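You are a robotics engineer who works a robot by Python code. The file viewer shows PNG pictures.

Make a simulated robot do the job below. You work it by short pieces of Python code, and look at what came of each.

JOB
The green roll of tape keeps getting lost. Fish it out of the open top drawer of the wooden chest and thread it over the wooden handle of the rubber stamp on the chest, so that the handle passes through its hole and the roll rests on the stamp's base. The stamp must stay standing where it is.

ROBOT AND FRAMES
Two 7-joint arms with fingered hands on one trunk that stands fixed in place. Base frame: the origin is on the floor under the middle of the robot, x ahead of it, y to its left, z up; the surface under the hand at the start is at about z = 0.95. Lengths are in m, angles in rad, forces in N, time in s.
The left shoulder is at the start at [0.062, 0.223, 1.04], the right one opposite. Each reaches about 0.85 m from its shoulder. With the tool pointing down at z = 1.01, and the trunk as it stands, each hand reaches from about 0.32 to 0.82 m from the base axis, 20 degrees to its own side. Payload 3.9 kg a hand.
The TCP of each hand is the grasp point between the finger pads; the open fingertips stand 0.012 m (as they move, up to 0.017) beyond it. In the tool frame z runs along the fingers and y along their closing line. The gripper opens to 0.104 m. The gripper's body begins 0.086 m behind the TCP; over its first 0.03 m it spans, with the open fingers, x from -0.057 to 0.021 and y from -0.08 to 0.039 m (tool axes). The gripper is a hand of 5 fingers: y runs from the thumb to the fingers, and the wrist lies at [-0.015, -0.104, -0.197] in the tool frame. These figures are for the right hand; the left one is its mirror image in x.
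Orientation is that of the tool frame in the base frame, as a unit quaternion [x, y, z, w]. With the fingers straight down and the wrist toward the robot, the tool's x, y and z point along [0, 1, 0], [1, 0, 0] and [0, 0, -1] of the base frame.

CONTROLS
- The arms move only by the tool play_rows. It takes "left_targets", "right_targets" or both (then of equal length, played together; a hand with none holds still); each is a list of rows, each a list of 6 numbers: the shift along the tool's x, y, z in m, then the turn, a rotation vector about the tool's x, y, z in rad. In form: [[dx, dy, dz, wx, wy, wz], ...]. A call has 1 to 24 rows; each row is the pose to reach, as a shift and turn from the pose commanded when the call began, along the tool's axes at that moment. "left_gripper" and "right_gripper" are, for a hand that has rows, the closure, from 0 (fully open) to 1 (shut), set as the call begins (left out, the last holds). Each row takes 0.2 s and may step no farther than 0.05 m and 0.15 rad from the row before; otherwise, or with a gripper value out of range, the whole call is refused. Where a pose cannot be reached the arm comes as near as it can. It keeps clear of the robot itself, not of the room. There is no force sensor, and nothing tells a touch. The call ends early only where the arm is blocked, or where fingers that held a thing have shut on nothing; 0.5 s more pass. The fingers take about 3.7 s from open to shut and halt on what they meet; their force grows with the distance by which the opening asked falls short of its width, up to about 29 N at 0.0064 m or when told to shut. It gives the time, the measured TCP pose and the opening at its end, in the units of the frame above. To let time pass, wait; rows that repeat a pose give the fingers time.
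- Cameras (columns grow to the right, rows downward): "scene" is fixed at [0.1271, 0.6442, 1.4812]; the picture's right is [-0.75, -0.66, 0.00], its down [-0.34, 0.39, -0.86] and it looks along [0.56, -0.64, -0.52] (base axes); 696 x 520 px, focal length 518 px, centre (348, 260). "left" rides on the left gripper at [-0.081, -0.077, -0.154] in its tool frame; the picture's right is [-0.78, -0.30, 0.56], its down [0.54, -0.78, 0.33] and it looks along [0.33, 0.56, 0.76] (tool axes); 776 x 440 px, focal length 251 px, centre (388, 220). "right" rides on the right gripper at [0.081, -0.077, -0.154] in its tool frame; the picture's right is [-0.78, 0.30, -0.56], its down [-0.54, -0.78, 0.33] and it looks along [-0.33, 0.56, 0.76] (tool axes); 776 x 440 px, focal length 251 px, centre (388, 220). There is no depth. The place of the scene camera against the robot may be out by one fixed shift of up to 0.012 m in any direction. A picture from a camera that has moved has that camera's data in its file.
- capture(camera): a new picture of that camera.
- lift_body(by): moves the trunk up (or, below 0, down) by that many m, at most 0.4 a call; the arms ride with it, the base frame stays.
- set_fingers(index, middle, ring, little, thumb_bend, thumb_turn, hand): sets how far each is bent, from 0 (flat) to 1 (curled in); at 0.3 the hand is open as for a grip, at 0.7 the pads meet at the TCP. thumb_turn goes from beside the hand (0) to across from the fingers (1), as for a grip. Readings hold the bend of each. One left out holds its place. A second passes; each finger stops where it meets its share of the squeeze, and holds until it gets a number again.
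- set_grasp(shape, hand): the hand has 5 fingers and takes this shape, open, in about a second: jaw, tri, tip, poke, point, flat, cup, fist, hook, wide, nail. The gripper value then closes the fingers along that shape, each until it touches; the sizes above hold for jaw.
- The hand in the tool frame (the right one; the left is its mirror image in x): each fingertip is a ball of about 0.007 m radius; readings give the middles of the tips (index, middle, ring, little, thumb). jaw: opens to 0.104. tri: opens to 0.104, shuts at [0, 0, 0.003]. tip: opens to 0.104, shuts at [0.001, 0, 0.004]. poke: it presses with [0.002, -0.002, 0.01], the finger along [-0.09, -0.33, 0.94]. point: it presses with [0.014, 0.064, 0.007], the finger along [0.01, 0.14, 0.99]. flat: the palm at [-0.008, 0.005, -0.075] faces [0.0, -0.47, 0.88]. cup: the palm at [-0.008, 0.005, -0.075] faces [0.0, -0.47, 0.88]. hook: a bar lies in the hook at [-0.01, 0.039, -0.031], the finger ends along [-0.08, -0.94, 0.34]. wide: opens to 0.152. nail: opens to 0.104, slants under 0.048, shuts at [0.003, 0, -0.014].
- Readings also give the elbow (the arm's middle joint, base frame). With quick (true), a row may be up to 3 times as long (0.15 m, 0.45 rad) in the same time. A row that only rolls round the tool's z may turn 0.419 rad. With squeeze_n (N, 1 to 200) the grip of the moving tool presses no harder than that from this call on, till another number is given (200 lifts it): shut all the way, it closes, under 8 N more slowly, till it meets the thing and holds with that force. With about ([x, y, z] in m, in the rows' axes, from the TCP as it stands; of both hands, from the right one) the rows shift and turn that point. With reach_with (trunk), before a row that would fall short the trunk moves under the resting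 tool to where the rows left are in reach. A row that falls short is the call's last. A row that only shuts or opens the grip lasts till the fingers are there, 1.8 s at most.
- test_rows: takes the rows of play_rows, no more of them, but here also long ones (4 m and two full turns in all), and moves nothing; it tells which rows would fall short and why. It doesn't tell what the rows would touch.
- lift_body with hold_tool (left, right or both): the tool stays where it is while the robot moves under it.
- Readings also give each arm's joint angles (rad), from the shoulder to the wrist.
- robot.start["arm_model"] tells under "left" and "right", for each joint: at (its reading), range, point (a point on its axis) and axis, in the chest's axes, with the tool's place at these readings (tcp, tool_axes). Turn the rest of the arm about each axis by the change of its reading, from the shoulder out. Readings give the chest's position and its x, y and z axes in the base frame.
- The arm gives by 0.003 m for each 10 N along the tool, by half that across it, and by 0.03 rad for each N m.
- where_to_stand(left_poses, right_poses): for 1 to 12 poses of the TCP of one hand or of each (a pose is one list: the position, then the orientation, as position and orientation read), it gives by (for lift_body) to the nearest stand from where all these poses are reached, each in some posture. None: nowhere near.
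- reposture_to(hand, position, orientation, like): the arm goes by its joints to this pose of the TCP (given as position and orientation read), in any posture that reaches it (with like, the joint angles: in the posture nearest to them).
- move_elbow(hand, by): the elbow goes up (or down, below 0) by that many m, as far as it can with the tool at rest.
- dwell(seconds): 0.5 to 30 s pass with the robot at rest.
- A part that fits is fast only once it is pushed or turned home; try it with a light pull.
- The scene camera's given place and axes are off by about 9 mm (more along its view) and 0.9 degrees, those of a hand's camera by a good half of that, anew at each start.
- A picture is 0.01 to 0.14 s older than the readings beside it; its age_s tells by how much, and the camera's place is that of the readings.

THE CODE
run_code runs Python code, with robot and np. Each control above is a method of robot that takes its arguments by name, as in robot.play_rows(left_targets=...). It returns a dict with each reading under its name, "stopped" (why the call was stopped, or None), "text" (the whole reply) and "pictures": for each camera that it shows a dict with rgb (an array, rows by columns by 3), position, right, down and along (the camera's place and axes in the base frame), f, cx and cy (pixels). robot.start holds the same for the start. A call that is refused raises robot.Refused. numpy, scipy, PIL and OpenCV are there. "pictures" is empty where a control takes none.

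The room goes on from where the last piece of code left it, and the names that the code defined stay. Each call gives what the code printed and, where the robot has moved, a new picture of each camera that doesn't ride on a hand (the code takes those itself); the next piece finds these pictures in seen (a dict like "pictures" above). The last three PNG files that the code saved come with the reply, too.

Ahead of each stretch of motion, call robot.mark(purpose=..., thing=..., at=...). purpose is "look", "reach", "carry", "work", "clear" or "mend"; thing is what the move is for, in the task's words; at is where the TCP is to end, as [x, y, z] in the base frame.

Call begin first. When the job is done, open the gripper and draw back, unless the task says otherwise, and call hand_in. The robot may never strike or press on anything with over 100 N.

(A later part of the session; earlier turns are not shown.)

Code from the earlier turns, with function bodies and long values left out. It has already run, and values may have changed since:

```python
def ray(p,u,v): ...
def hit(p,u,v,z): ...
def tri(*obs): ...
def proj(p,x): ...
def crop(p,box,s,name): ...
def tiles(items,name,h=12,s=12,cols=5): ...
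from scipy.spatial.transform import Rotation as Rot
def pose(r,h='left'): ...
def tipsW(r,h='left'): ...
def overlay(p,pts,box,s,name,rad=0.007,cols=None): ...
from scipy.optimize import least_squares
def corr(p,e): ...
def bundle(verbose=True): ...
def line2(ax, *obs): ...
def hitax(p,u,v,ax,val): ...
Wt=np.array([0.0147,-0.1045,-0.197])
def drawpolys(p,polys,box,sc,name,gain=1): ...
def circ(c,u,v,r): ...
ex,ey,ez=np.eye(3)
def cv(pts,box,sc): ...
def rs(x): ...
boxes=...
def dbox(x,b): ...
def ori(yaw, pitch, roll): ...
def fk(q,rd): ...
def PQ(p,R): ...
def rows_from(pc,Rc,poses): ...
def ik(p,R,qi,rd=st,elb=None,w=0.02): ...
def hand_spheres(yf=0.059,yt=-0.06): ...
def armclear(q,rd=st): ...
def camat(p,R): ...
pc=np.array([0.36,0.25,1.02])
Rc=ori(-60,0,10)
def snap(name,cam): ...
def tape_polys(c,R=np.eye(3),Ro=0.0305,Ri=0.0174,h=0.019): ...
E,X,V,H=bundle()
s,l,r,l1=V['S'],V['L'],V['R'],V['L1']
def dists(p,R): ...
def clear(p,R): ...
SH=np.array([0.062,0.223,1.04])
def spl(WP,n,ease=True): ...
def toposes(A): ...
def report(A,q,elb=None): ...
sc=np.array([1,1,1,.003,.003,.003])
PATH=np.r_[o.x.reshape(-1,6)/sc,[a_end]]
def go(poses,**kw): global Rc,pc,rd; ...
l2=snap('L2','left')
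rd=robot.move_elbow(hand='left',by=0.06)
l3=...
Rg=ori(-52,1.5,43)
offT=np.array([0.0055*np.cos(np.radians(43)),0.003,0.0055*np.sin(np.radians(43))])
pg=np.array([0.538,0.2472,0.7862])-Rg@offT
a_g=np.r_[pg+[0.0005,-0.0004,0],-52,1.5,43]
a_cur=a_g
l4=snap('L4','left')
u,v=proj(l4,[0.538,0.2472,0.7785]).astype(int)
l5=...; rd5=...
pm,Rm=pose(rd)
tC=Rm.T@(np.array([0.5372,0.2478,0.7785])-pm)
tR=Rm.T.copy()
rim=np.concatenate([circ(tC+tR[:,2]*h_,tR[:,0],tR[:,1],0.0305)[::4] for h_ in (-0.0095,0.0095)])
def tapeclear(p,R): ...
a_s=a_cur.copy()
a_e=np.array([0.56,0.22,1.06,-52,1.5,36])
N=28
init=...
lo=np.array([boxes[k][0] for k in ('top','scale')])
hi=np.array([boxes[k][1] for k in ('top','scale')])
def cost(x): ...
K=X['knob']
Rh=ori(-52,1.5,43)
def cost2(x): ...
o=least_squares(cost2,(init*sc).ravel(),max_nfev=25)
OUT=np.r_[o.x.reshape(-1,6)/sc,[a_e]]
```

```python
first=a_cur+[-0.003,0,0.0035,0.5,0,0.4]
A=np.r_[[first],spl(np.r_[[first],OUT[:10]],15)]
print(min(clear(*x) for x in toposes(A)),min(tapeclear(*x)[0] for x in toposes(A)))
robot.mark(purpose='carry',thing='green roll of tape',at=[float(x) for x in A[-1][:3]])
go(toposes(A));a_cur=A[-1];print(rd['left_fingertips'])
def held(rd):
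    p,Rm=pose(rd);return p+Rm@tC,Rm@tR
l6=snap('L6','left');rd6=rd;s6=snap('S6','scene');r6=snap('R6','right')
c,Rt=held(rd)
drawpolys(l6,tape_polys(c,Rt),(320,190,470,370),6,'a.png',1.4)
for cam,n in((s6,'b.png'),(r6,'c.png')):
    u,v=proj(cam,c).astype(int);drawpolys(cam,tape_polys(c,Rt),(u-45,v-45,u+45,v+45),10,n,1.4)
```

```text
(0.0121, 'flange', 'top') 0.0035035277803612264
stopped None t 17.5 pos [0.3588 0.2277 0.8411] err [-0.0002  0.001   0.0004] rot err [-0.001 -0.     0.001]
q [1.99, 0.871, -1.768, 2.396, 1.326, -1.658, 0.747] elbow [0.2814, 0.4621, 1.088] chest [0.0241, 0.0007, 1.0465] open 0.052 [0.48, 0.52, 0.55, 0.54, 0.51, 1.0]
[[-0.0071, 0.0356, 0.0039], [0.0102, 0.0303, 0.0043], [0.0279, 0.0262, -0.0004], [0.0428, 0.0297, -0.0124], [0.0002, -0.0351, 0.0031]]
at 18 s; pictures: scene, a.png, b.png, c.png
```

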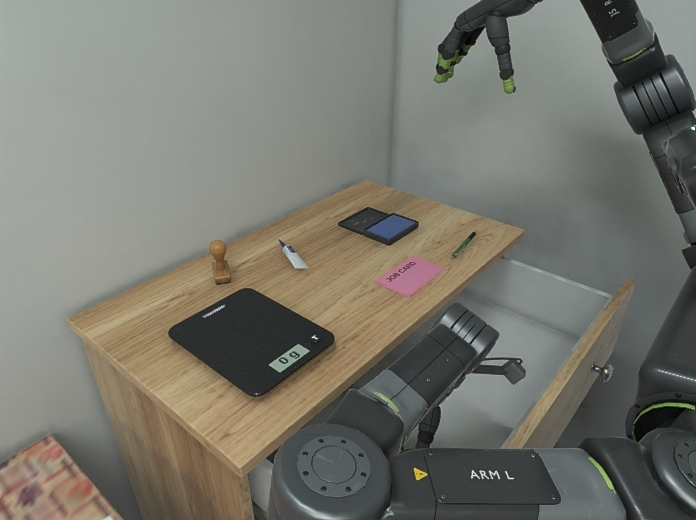

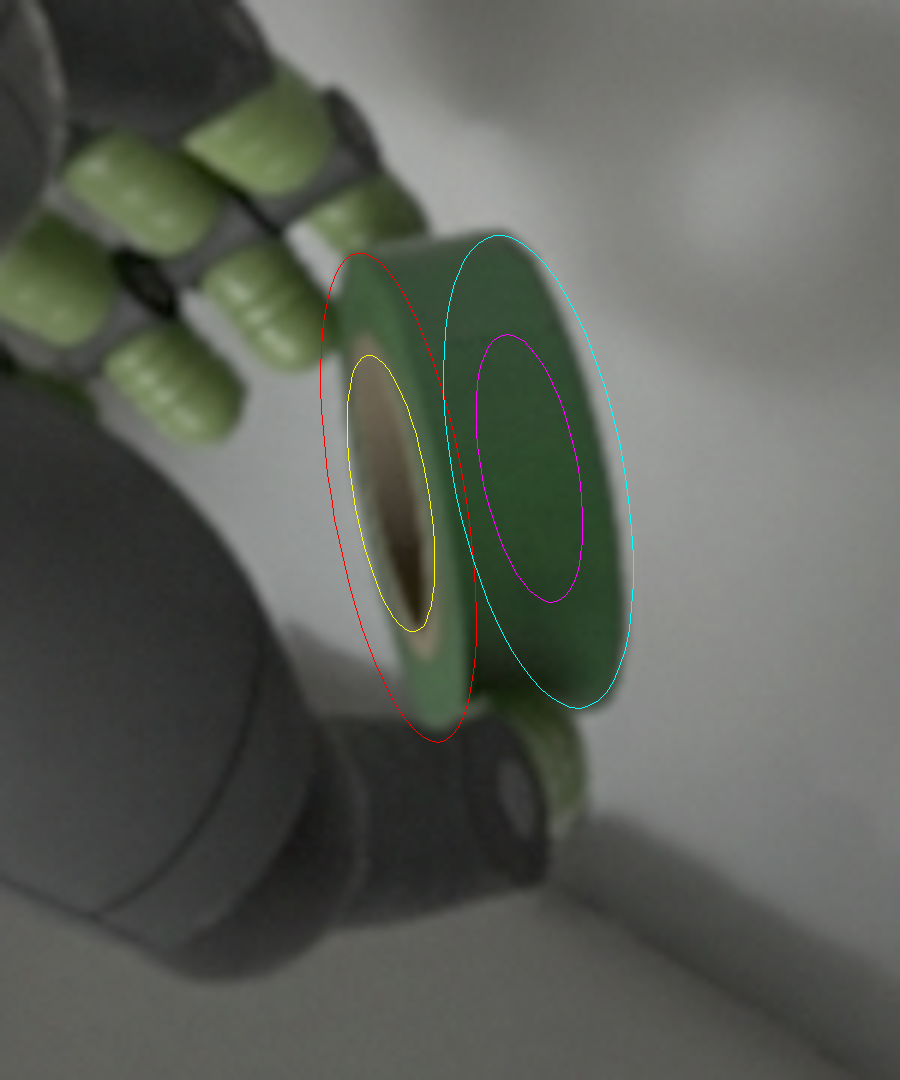

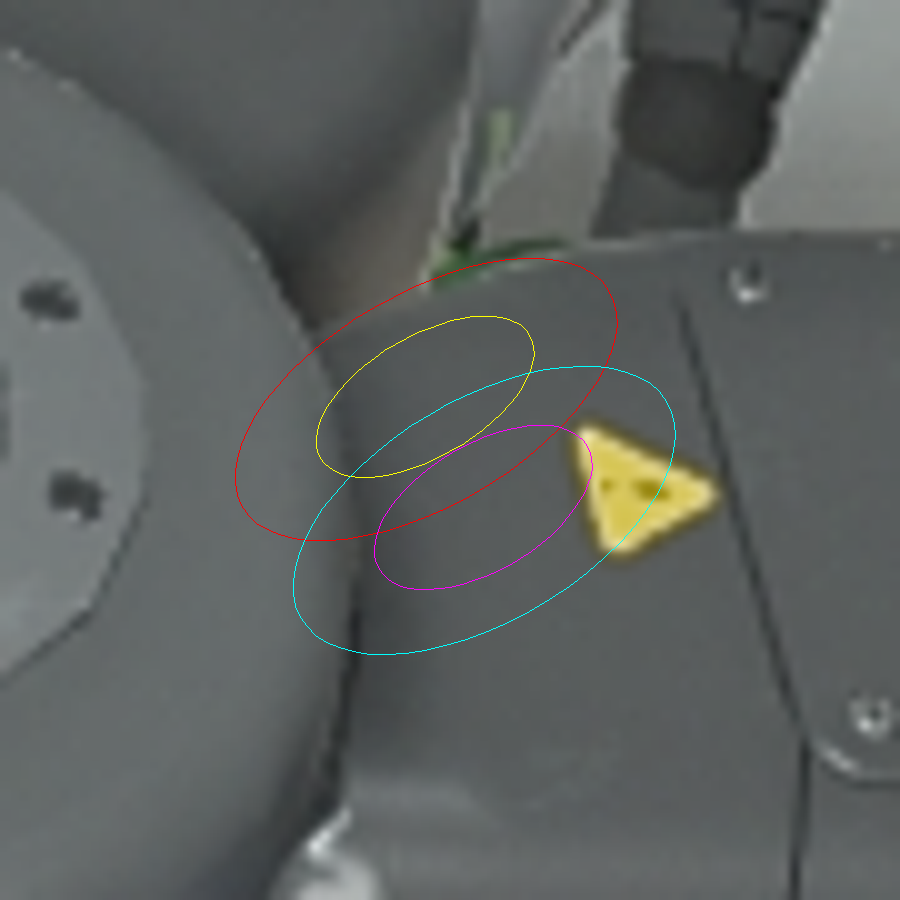

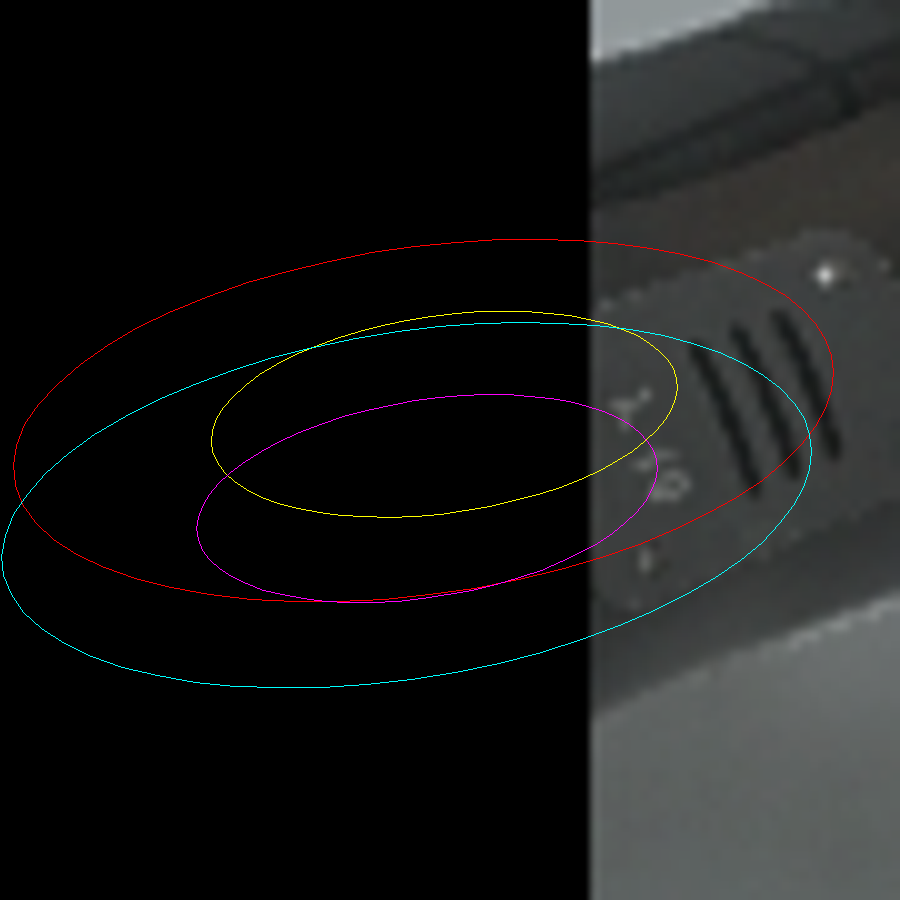

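```python
from scipy.ndimage import map_coordinates,gaussian_filter
def edge_search(img,uv,nrm,rng_=3.0,wts=None):
    ts=np.arange(-rng_,rng_+1e-6,0.1);d=0.6
    def samp(o):
        Pn=uv[:,None,:]+nrm[:,None,:]*(ts[None,:,None]+o)
        return np.stack([map_coordinates(img[...,c],[Pn[...,1]-0.5,Pn[...,0]-0.5],order=3,mode='nearest',prefilter=False) for c in range(img.shape[2])],-1)
    g=np.linalg.norm(samp(d)-samp(-d),axis=2);j=g.argmax(1)
    ok=(j>0)&(j<len(ts)-1);return uv+nrm*ts[j][:,None],g.max(1)*ok
def feat(p):
    a=p['rgb'].astype(float);return np.stack([a.mean(2),1.5*(a[...,1]-a[...,0]),1.0*(a[...,1]-a[...,2])],-1)
def basis(n):
    n=n/np.linalg.norm(n);u=np.cross(ey,n);u/=np.linalg.norm(u);return np.array([u,np.cross(n,u),n]).T
DIM=np.array([0.0303,0.0203,0.0174,0.019])
def tape_pts(c,Rt,D,kind,ang):
    rr={'ot':D[0],'ob':D[0],'core':D[1],'in':D[2],'side':D[0]}[kind];hh={'ot':.5,'ob':-.5,'core':.5,'in':.5,'side':0}[kind]*D[3]
    return c+Rt[:,2]*hh+rr*(np.outer(np.cos(ang),Rt[:,0])+np.outer(np.sin(ang),Rt[:,1]))
def fit_tape(vs,c,n,free_dim=False,prior=None,masks=None,rngs=(4,2.5,1.5,1.5)):
    x=np.r_[c,n[0]/n[2],n[1]/n[2],DIM];imgs=[feat(v) for v in vs]
    def un(x): return x[:3],basis(np.r_[x[3:5],1]),x[5:]
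    for rg in rngs:
        c,Rt,D=un(x);obs=[]
        for iv,(v,img) in enumerate(zip(vs,imgs)):
            loc=Rt.T@(v['position']-c);a0=np.arctan2(loc[1],loc[0]);lim=np.arccos(D[0]/np.hypot(*loc[:2]))
            for kind,ang in (('ot',a0+np.linspace(lim+.15,2*np.pi-lim-.15,30)),('ob',a0+np.linspace(-lim+.25,lim-.25,30)),('core',np.linspace(0,2*np.pi,50,endpoint=False)),('side',a0+np.array([lim,-lim]*3))):
                Xw=tape_pts(c,Rt,D,kind,ang);uv=proj(v,Xw)
                tg=(proj(v,Xw+Rt[:,2]*1e-4) if kind=='side' else proj(v,tape_pts(c,Rt,D,kind,ang+1e-3)))-uv
                nr=np.c_[tg[:,1],-tg[:,0]];nr/=np.linalg.norm(nr,axis=1)[:,None]
                m,g=edge_search(img,uv,nr,rg if np.linalg.norm(loc)<0.3 else min(rg,2));w=np.clip(g/10,0,1)
                if masks and masks[iv]: w=w*masks[iv](m)
                obs.append((v,kind,ang,m,nr,w))
        def f(y):
            c,Rt,D=un(y);r=[((proj(v,tape_pts(c,Rt,D,k,a))-m)*nr).sum(1)*w for v,k,a,m,nr,w in obs]
            r=np.concatenate(r);r=np.sign(r)*0.4*np.sqrt(np.log1p((r/0.4)**2))
            return np.r_[r,(D-DIM)*(300 if free_dim else 1e5),prior(y) if prior else []]
        o=least_squares(f,x,x_scale=[.001]*3+[.03]*2+[.001]*4);x=o.x
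    c,Rt,D=un(x);return c,Rt,D,float(np.sqrt(np.mean(o.fun**2)))
for v in (l3,l4):
    c,Rt,D,e=fit_tape([v,s,l1],np.array([0.538,0.2472,0.7785]),ez,True,masks=[None,lambda m:(m[:,1]-458.5)>-0.868*(m[:,0]-266.5)+2.5,None]);print(c.round(4),Rt[:,2].round(3),D.round(4),e)
DIM=D.copy();DIM[2]=0.0174
drawpolys(l4,tape_polys(c,Rt,D[0],D[1],D[3]),(320,190,470,370),6,'b.png',1.4)
mL=lambda m:~((m[:,1]>304)&(m[:,0]<416))&~((m[:,1]<252)&(m[:,0]<379))&~((m[:,1]<234)&(m[:,0]<393))
c,Rt=held(rd6);c,Rt,D,e=fit_tape([l6],c,Rt[:,2],masks=[mL]);pm,Rm=pose(rd6)
print('in tool',(Rm.T@(c-pm)).round(4),(Rm.T@Rt[:,2]).round(3),e)
drawpolys(l6,tape_polys(c,Rt,D[0],D[1],D[3]),(320,190,470,370),6,'a.png',1.4)
```

```text
[0.5386 0.247  0.7785] [-0.012 -0.006  1.   ] [0.0303 0.021  0.0174 0.0189] 0.23522637397574855
[0.5387 0.2468 0.7783] [-0.017 -0.005  1.   ] [0.0302 0.0207 0.0174 0.0191] 0.2175004865421205
in tool [-0.0042 -0.0031  0.0027] [ 0.748  0.086 -0.658] 0.272353379393462
at 18 s; pictures: b.png, a.png
```

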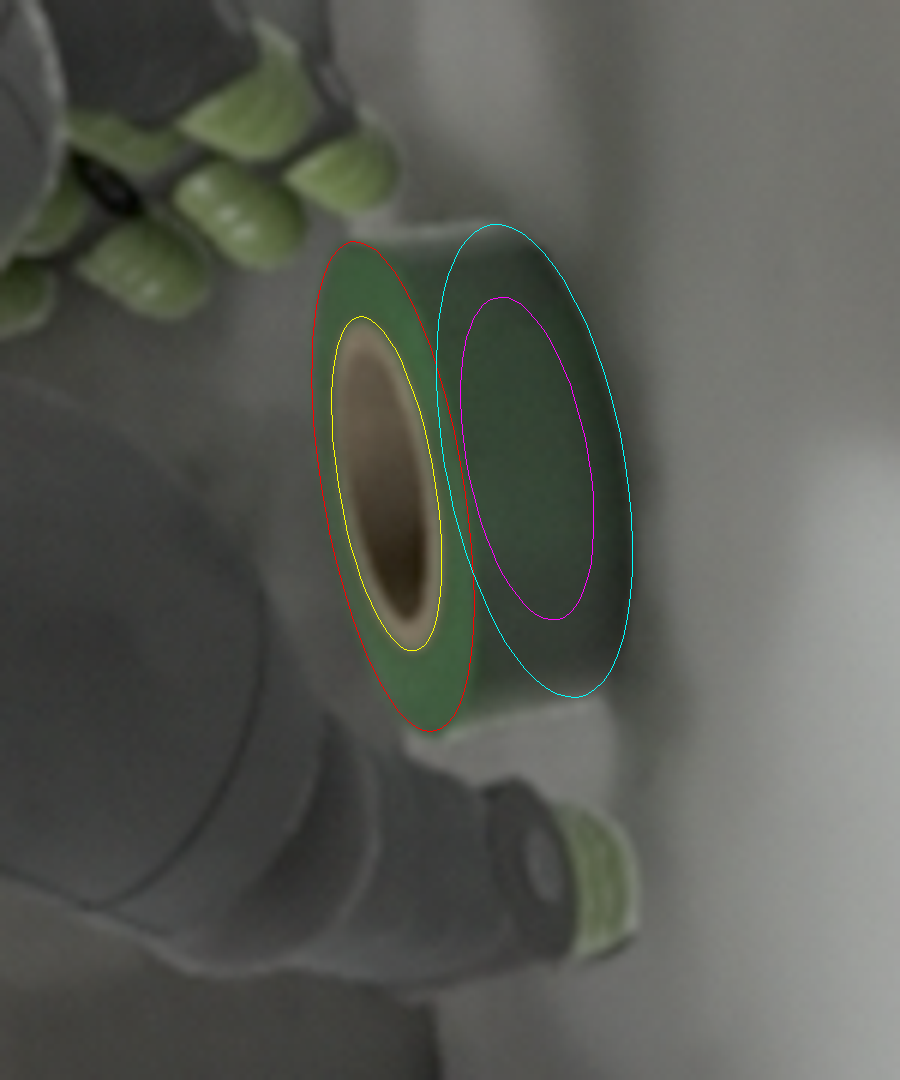

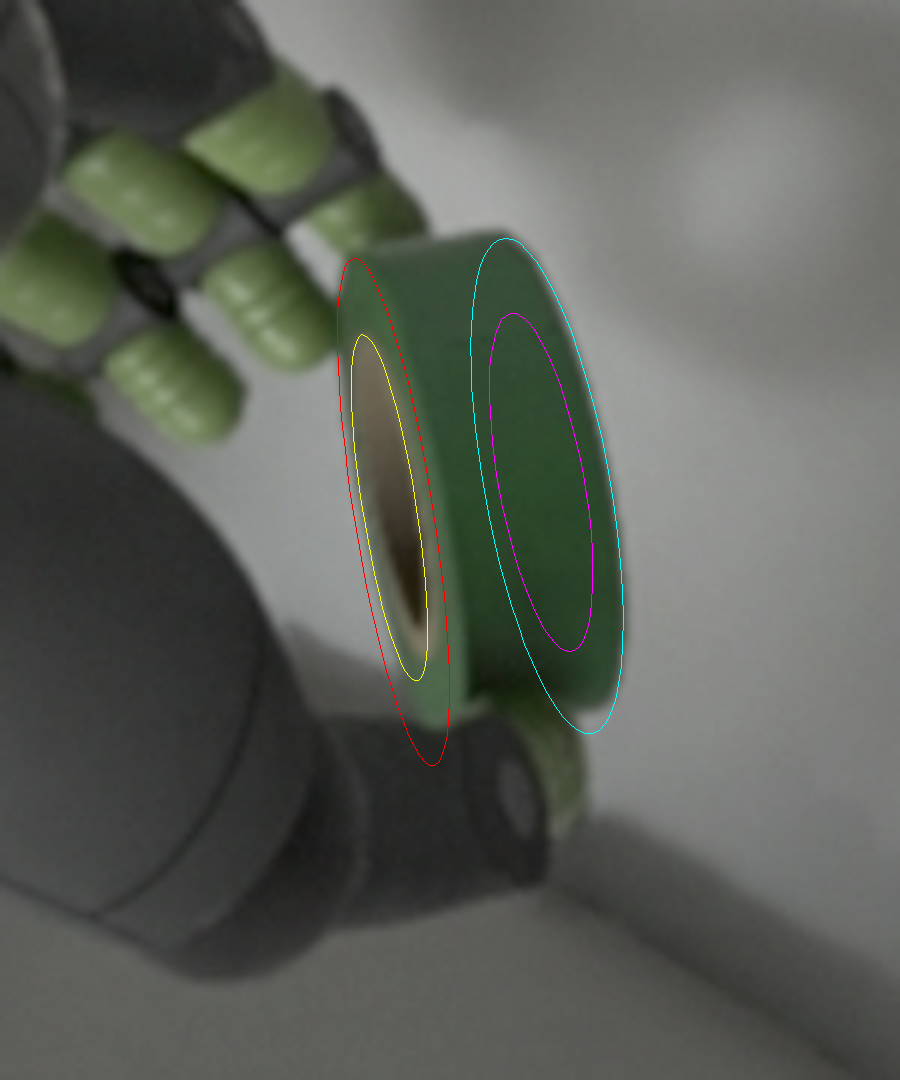

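```python
c0,Rt=held(rd6);n0=Rm@np.array([np.sin(np.radians(49)),0.06,-np.cos(np.radians(49))])
c,Rt,D,e=fit_tape([l6],c0,n0,masks=[mL],prior=lambda y:(y[:3]-c0)*500,rngs=(2,2,1.5,1.5,1.2))
print('in tool',(Rm.T@(c-pm)).round(4),(Rm.T@Rt[:,2]).round(3),e)
drawpolys(l6,tape_polys(c,Rt,D[0],D[1],D[3]),(320,190,470,370),6,'a.png',1.4)
tC6,tR6=Rm.T@(c-pm),Rm.T@Rt
def stamp_polys(K,prof): return [(circ([K[0],K[1],z],ex,ey,rr),col) for z,rr,col in prof]
prof=[(1.0145,0.015,'red'),(1.026,0.002,'yellow'),(0.968,0.008,'cyan'),(0.951,0.002,'lime')]
drawpolys(l2,stamp_polys(K,prof),(0,25,110,110),10,'b.png',1.2)
drawpolys(s,stamp_polys(K,prof),(188,228,258,298),14,'c.png',1.2)
for cam,bx,pts_ in ((s,(188,228),[(338,485),(540,450),(595,675),(385,712)]),(r,(200,60),[(655,438),(738,585),(322,615),(228,460)])):
    print([hit(cam,*uv,0.967).round(4)[:2] for uv in cv(pts_,bx,14)])
for a,b in zip(cv([(338,485),(540,450),(595,675),(385,712)],(188,228),14),cv([(655,438),(738,585),(322,615),(228,460)],(200,60),14)): print(tri((s,*a),(r,*b)))
```

```text
in tool [-0.0011  0.0019  0.0095] [ 0.734  0.023 -0.679] 0.24510757670458141
[array([0.845 , 0.1772]), array([0.8314, 0.1536]), array([0.7802, 0.185 ]), array([0.7939, 0.2081])]
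[array([0.8455, 0.1753]), array([0.8314, 0.1531]), array([0.781 , 0.1843]), array([0.7941, 0.2066])]
(array([0.8468, 0.1759, 0.9656]), [0.0001, 0.0001])
(array([0.8318, 0.1533, 0.9666]), [0.0001, 0.0001])
(array([0.7812, 0.1844, 0.9664]), [0.0002, 0.0002])
(array([0.7952, 0.2072, 0.9659]), [0.0002, 0.0002])
at 18 s; pictures: a.png, b.png, c.png
```

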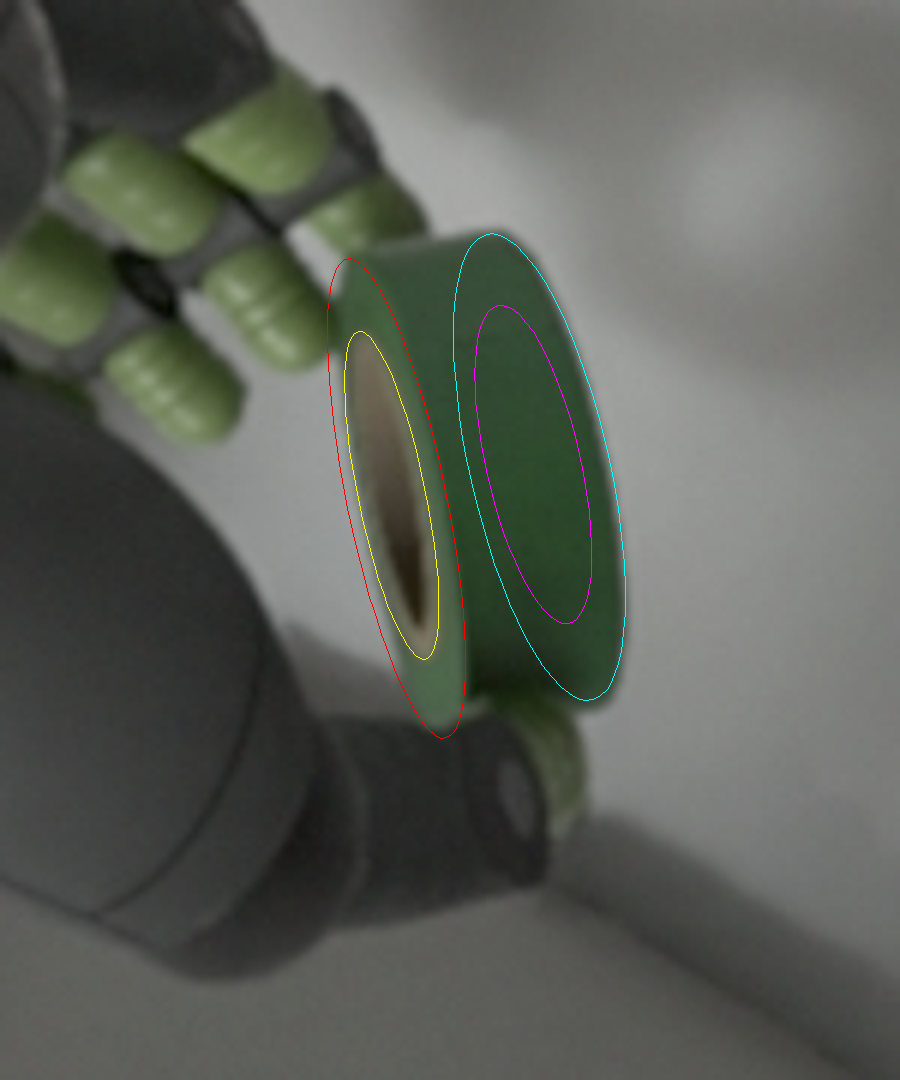

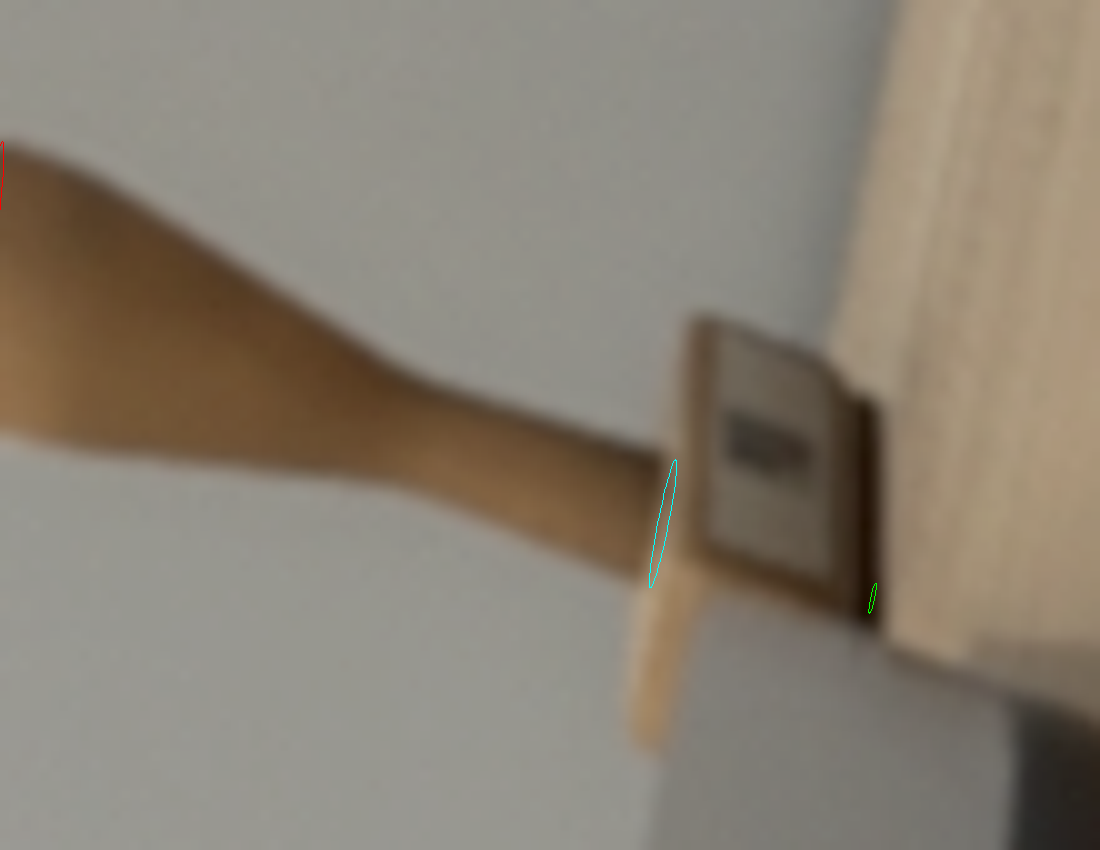

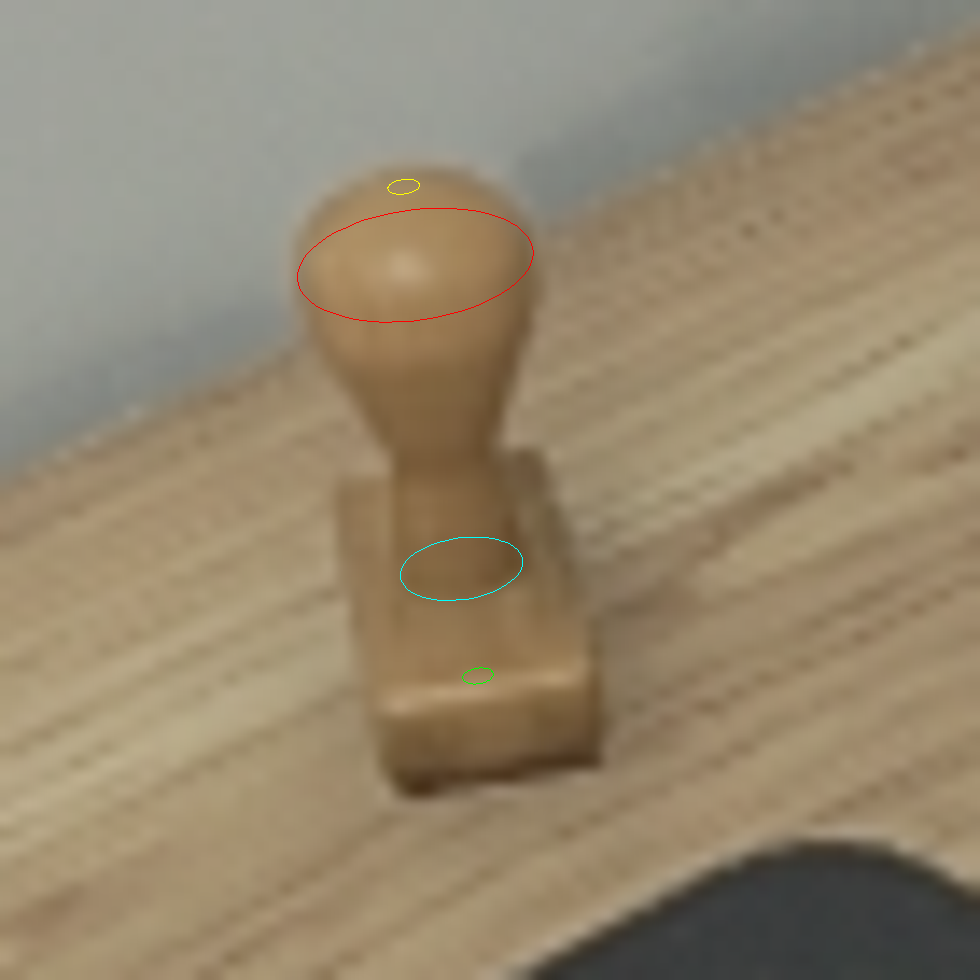

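```python
tC,tR=tC6,tR6
K=np.array([0.8136,0.1804,1.013])
ah=(-50,1.3,47.5);Rh=ori(*ah);ph=np.r_[K[:2],1.050]-Rh@tC
WP=np.r_[[a_cur],OUT[10:22],[[.48,.216,1.042,-48,-6.5,35],[.58,.206,1.06,-50,0,42],[.70,.193,1.066,-50,1.3,46.5]],[np.r_[ph,ah]]]
A=spl(WP,24);print(min(clear(*x) for x in toposes(A)),min(tapeclear(*x)[1] for x in toposes(A)),np.linalg.norm(ph+Rh@Wt-SH))
t=robot.test_rows(left_targets=rows_from(pc,Rc,toposes(A)));print(t['text'])
if t['text'].startswith('every') and min(clear(*x) for x in toposes(A))[0]>0.02:
    robot.mark(purpose='carry',thing='green roll of tape',at=[float(x) for x in ph])
    go(toposes(A));a_cur=A[-1];print(rd['left_fingertips'])
    l7=snap('L7','left');rd7=rd;s7=snap('S7','scene');r7=snap('R7','right')
    c,Rt=held(rd);pl=tape_polys(c,Rt,DIM[0],DIM[1],DIM[3])[:3]+stamp_polys(K,prof)
    drawpolys(l7,pl,(330,180,570,340),6,'a.png',1.3)
    for cam,n in((s7,'b.png'),(r7,'c.png')):
        u,v=proj(cam,c).astype(int);drawpolys(cam,pl,(u-45,v-30,u+45,v+65),10,n,1.3)
```

```text
(0.026, 'pip', 'top') 0.03902749595492441 0.596162982704093
every row is in reach
left fingertips at the last pose, as now bent (base frame): [[0.829, 0.149, 1.05], [0.835, 0.161, 1.063], [0.838, 0.169, 1.078], [0.842, 0.169, 1.098], [0.787, 0.206, 1.054]]
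stopped stopped in row 3 (left hand): the held thing left the tool; the commanded pose is now the measured one t 18.5 pos [0.345  0.2228 0.8717] err [-0.4624  0.0449 -0.1855] rot err [0.062 0.684 0.412]
q [2.051, 0.881, -1.695, 2.417, 1.461, -1.695, 0.716] elbow [0.2764, 0.4624, 1.105] chest [0.0239, 0.0006, 1.0465] open 0.049 [0.51, 0.51, 0.51, 0.51, 0.52, 1.0]
[[-0.0056, 0.0322, 0.0039], [0.0118, 0.0313, 0.0043], [0.0272, 0.0325, 0.0006], [0.0436, 0.034, -0.0115], [0.0, -0.0332, 0.0033]]
at 18 s; pictures: scene, a.png, b.png, c.png
```

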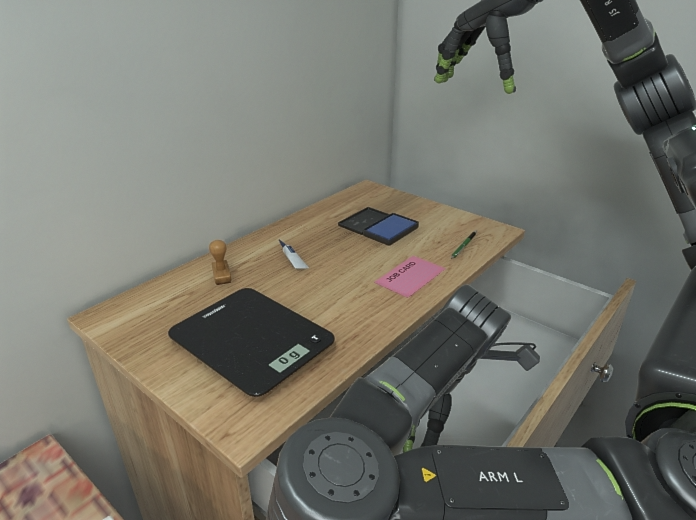

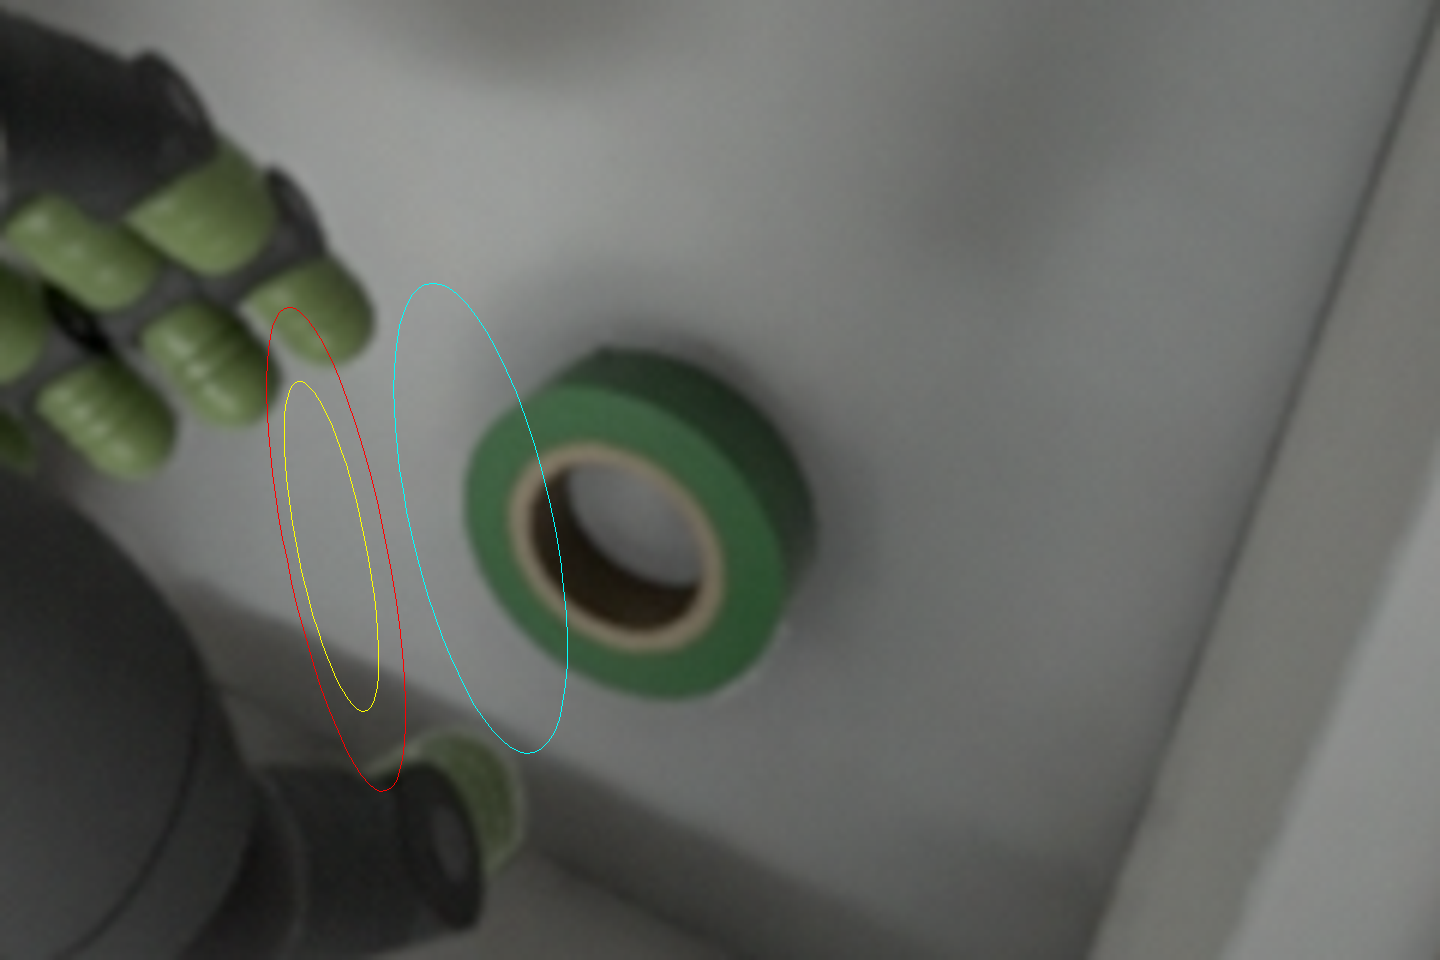

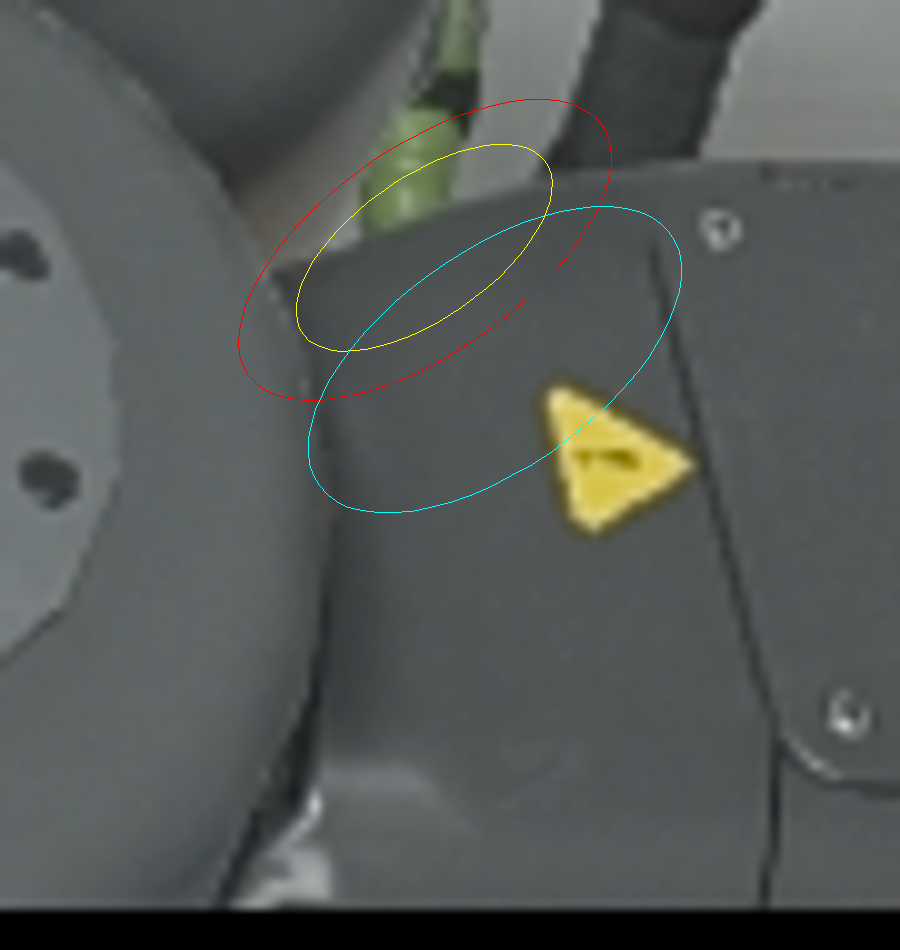

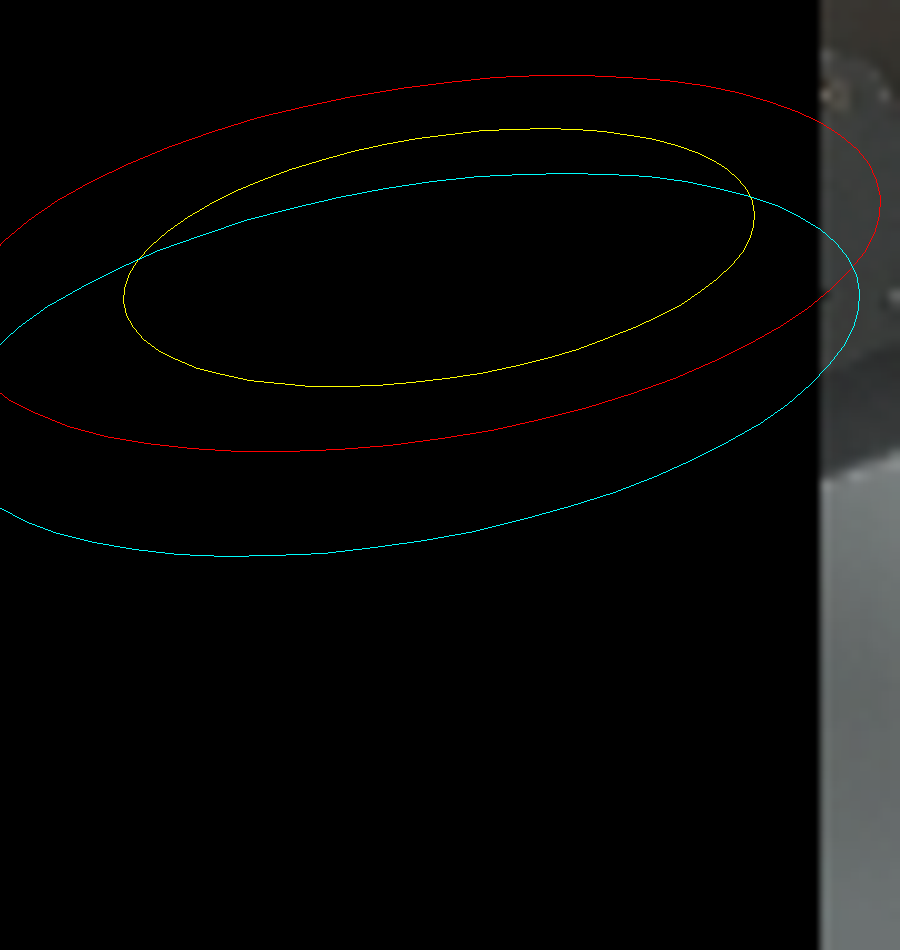

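```python
pc,Rc=pose(rd)
def toang(p,Rm):
    o=least_squares(lambda a:Rot.from_matrix(ori(*a).T@Rm).as_rotvec(),[-30,-10,25]);return np.r_[p,o.x]
a_cur=toang(pc,Rc);print(a_cur)
l8=snap('L8','left');s8=snap('S8','scene')
c0=hit(l8,330+617/6,180+545/6,0.788)-[0,0,0.0095]
c,Rt,D,e=fit_tape([l8],c0,ez,rngs=(2.5,2,1.5,1.5));print(c0,c,Rt[:,2],e)
c,Rt,D,e=fit_tape([l8],c0,ez,prior=lambda y:np.r_[(y[2]-0.7785)*5000,y[3:5]*300],rngs=(2.5,2,1.5,1.5));print(c,Rt[:,2],e);T2=c.copy()
drawpolys(l8,tape_polys(c,Rt,D[0],D[2],D[3]),(390,220,490,315),10,'a.png',1.3)
drawpolys(l8,[],(0,0,776,440),2,'b.png',1.3)
overlay(l6,tipsW(rd6),(320,190,470,370),6,'c.png')
c0,Rt=held(rd6)
for v_,rr,n_ in((l5,rd5,ez),(l6,rd6,Rt[:,2])):
    c,Rt_,D,e=fit_tape([v_],held(rr)[0],n_,masks=[mL],rngs=(1.5,1.5,1.2));pm,Rm=pose(rr);print((Rm.T@(c-pm)).round(4),(Rm.T@Rt_[:,2]).round(3))
```

```text
[  0.345        0.2228       0.8717     -31.70078765 -30.8986101
  24.25816112]
[0.34198935 0.27329539 0.7785    ] [0.34203483 0.27293809 0.78051432] [-0.00113047  0.00428894  0.99999016] 0.16333727266515405
[0.34269471 0.27442004 0.77855333] [-3.60816004e-04 -4.96800525e-04  9.99999812e-01] 0.22225102744694764
[-0.0003  0.0017  0.0099] [ 0.671  0.026 -0.741]
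[-0.0018  0.0016  0.0083] [ 0.739  0.023 -0.673]
at 18 s; pictures: a.png, b.png, c.png
```

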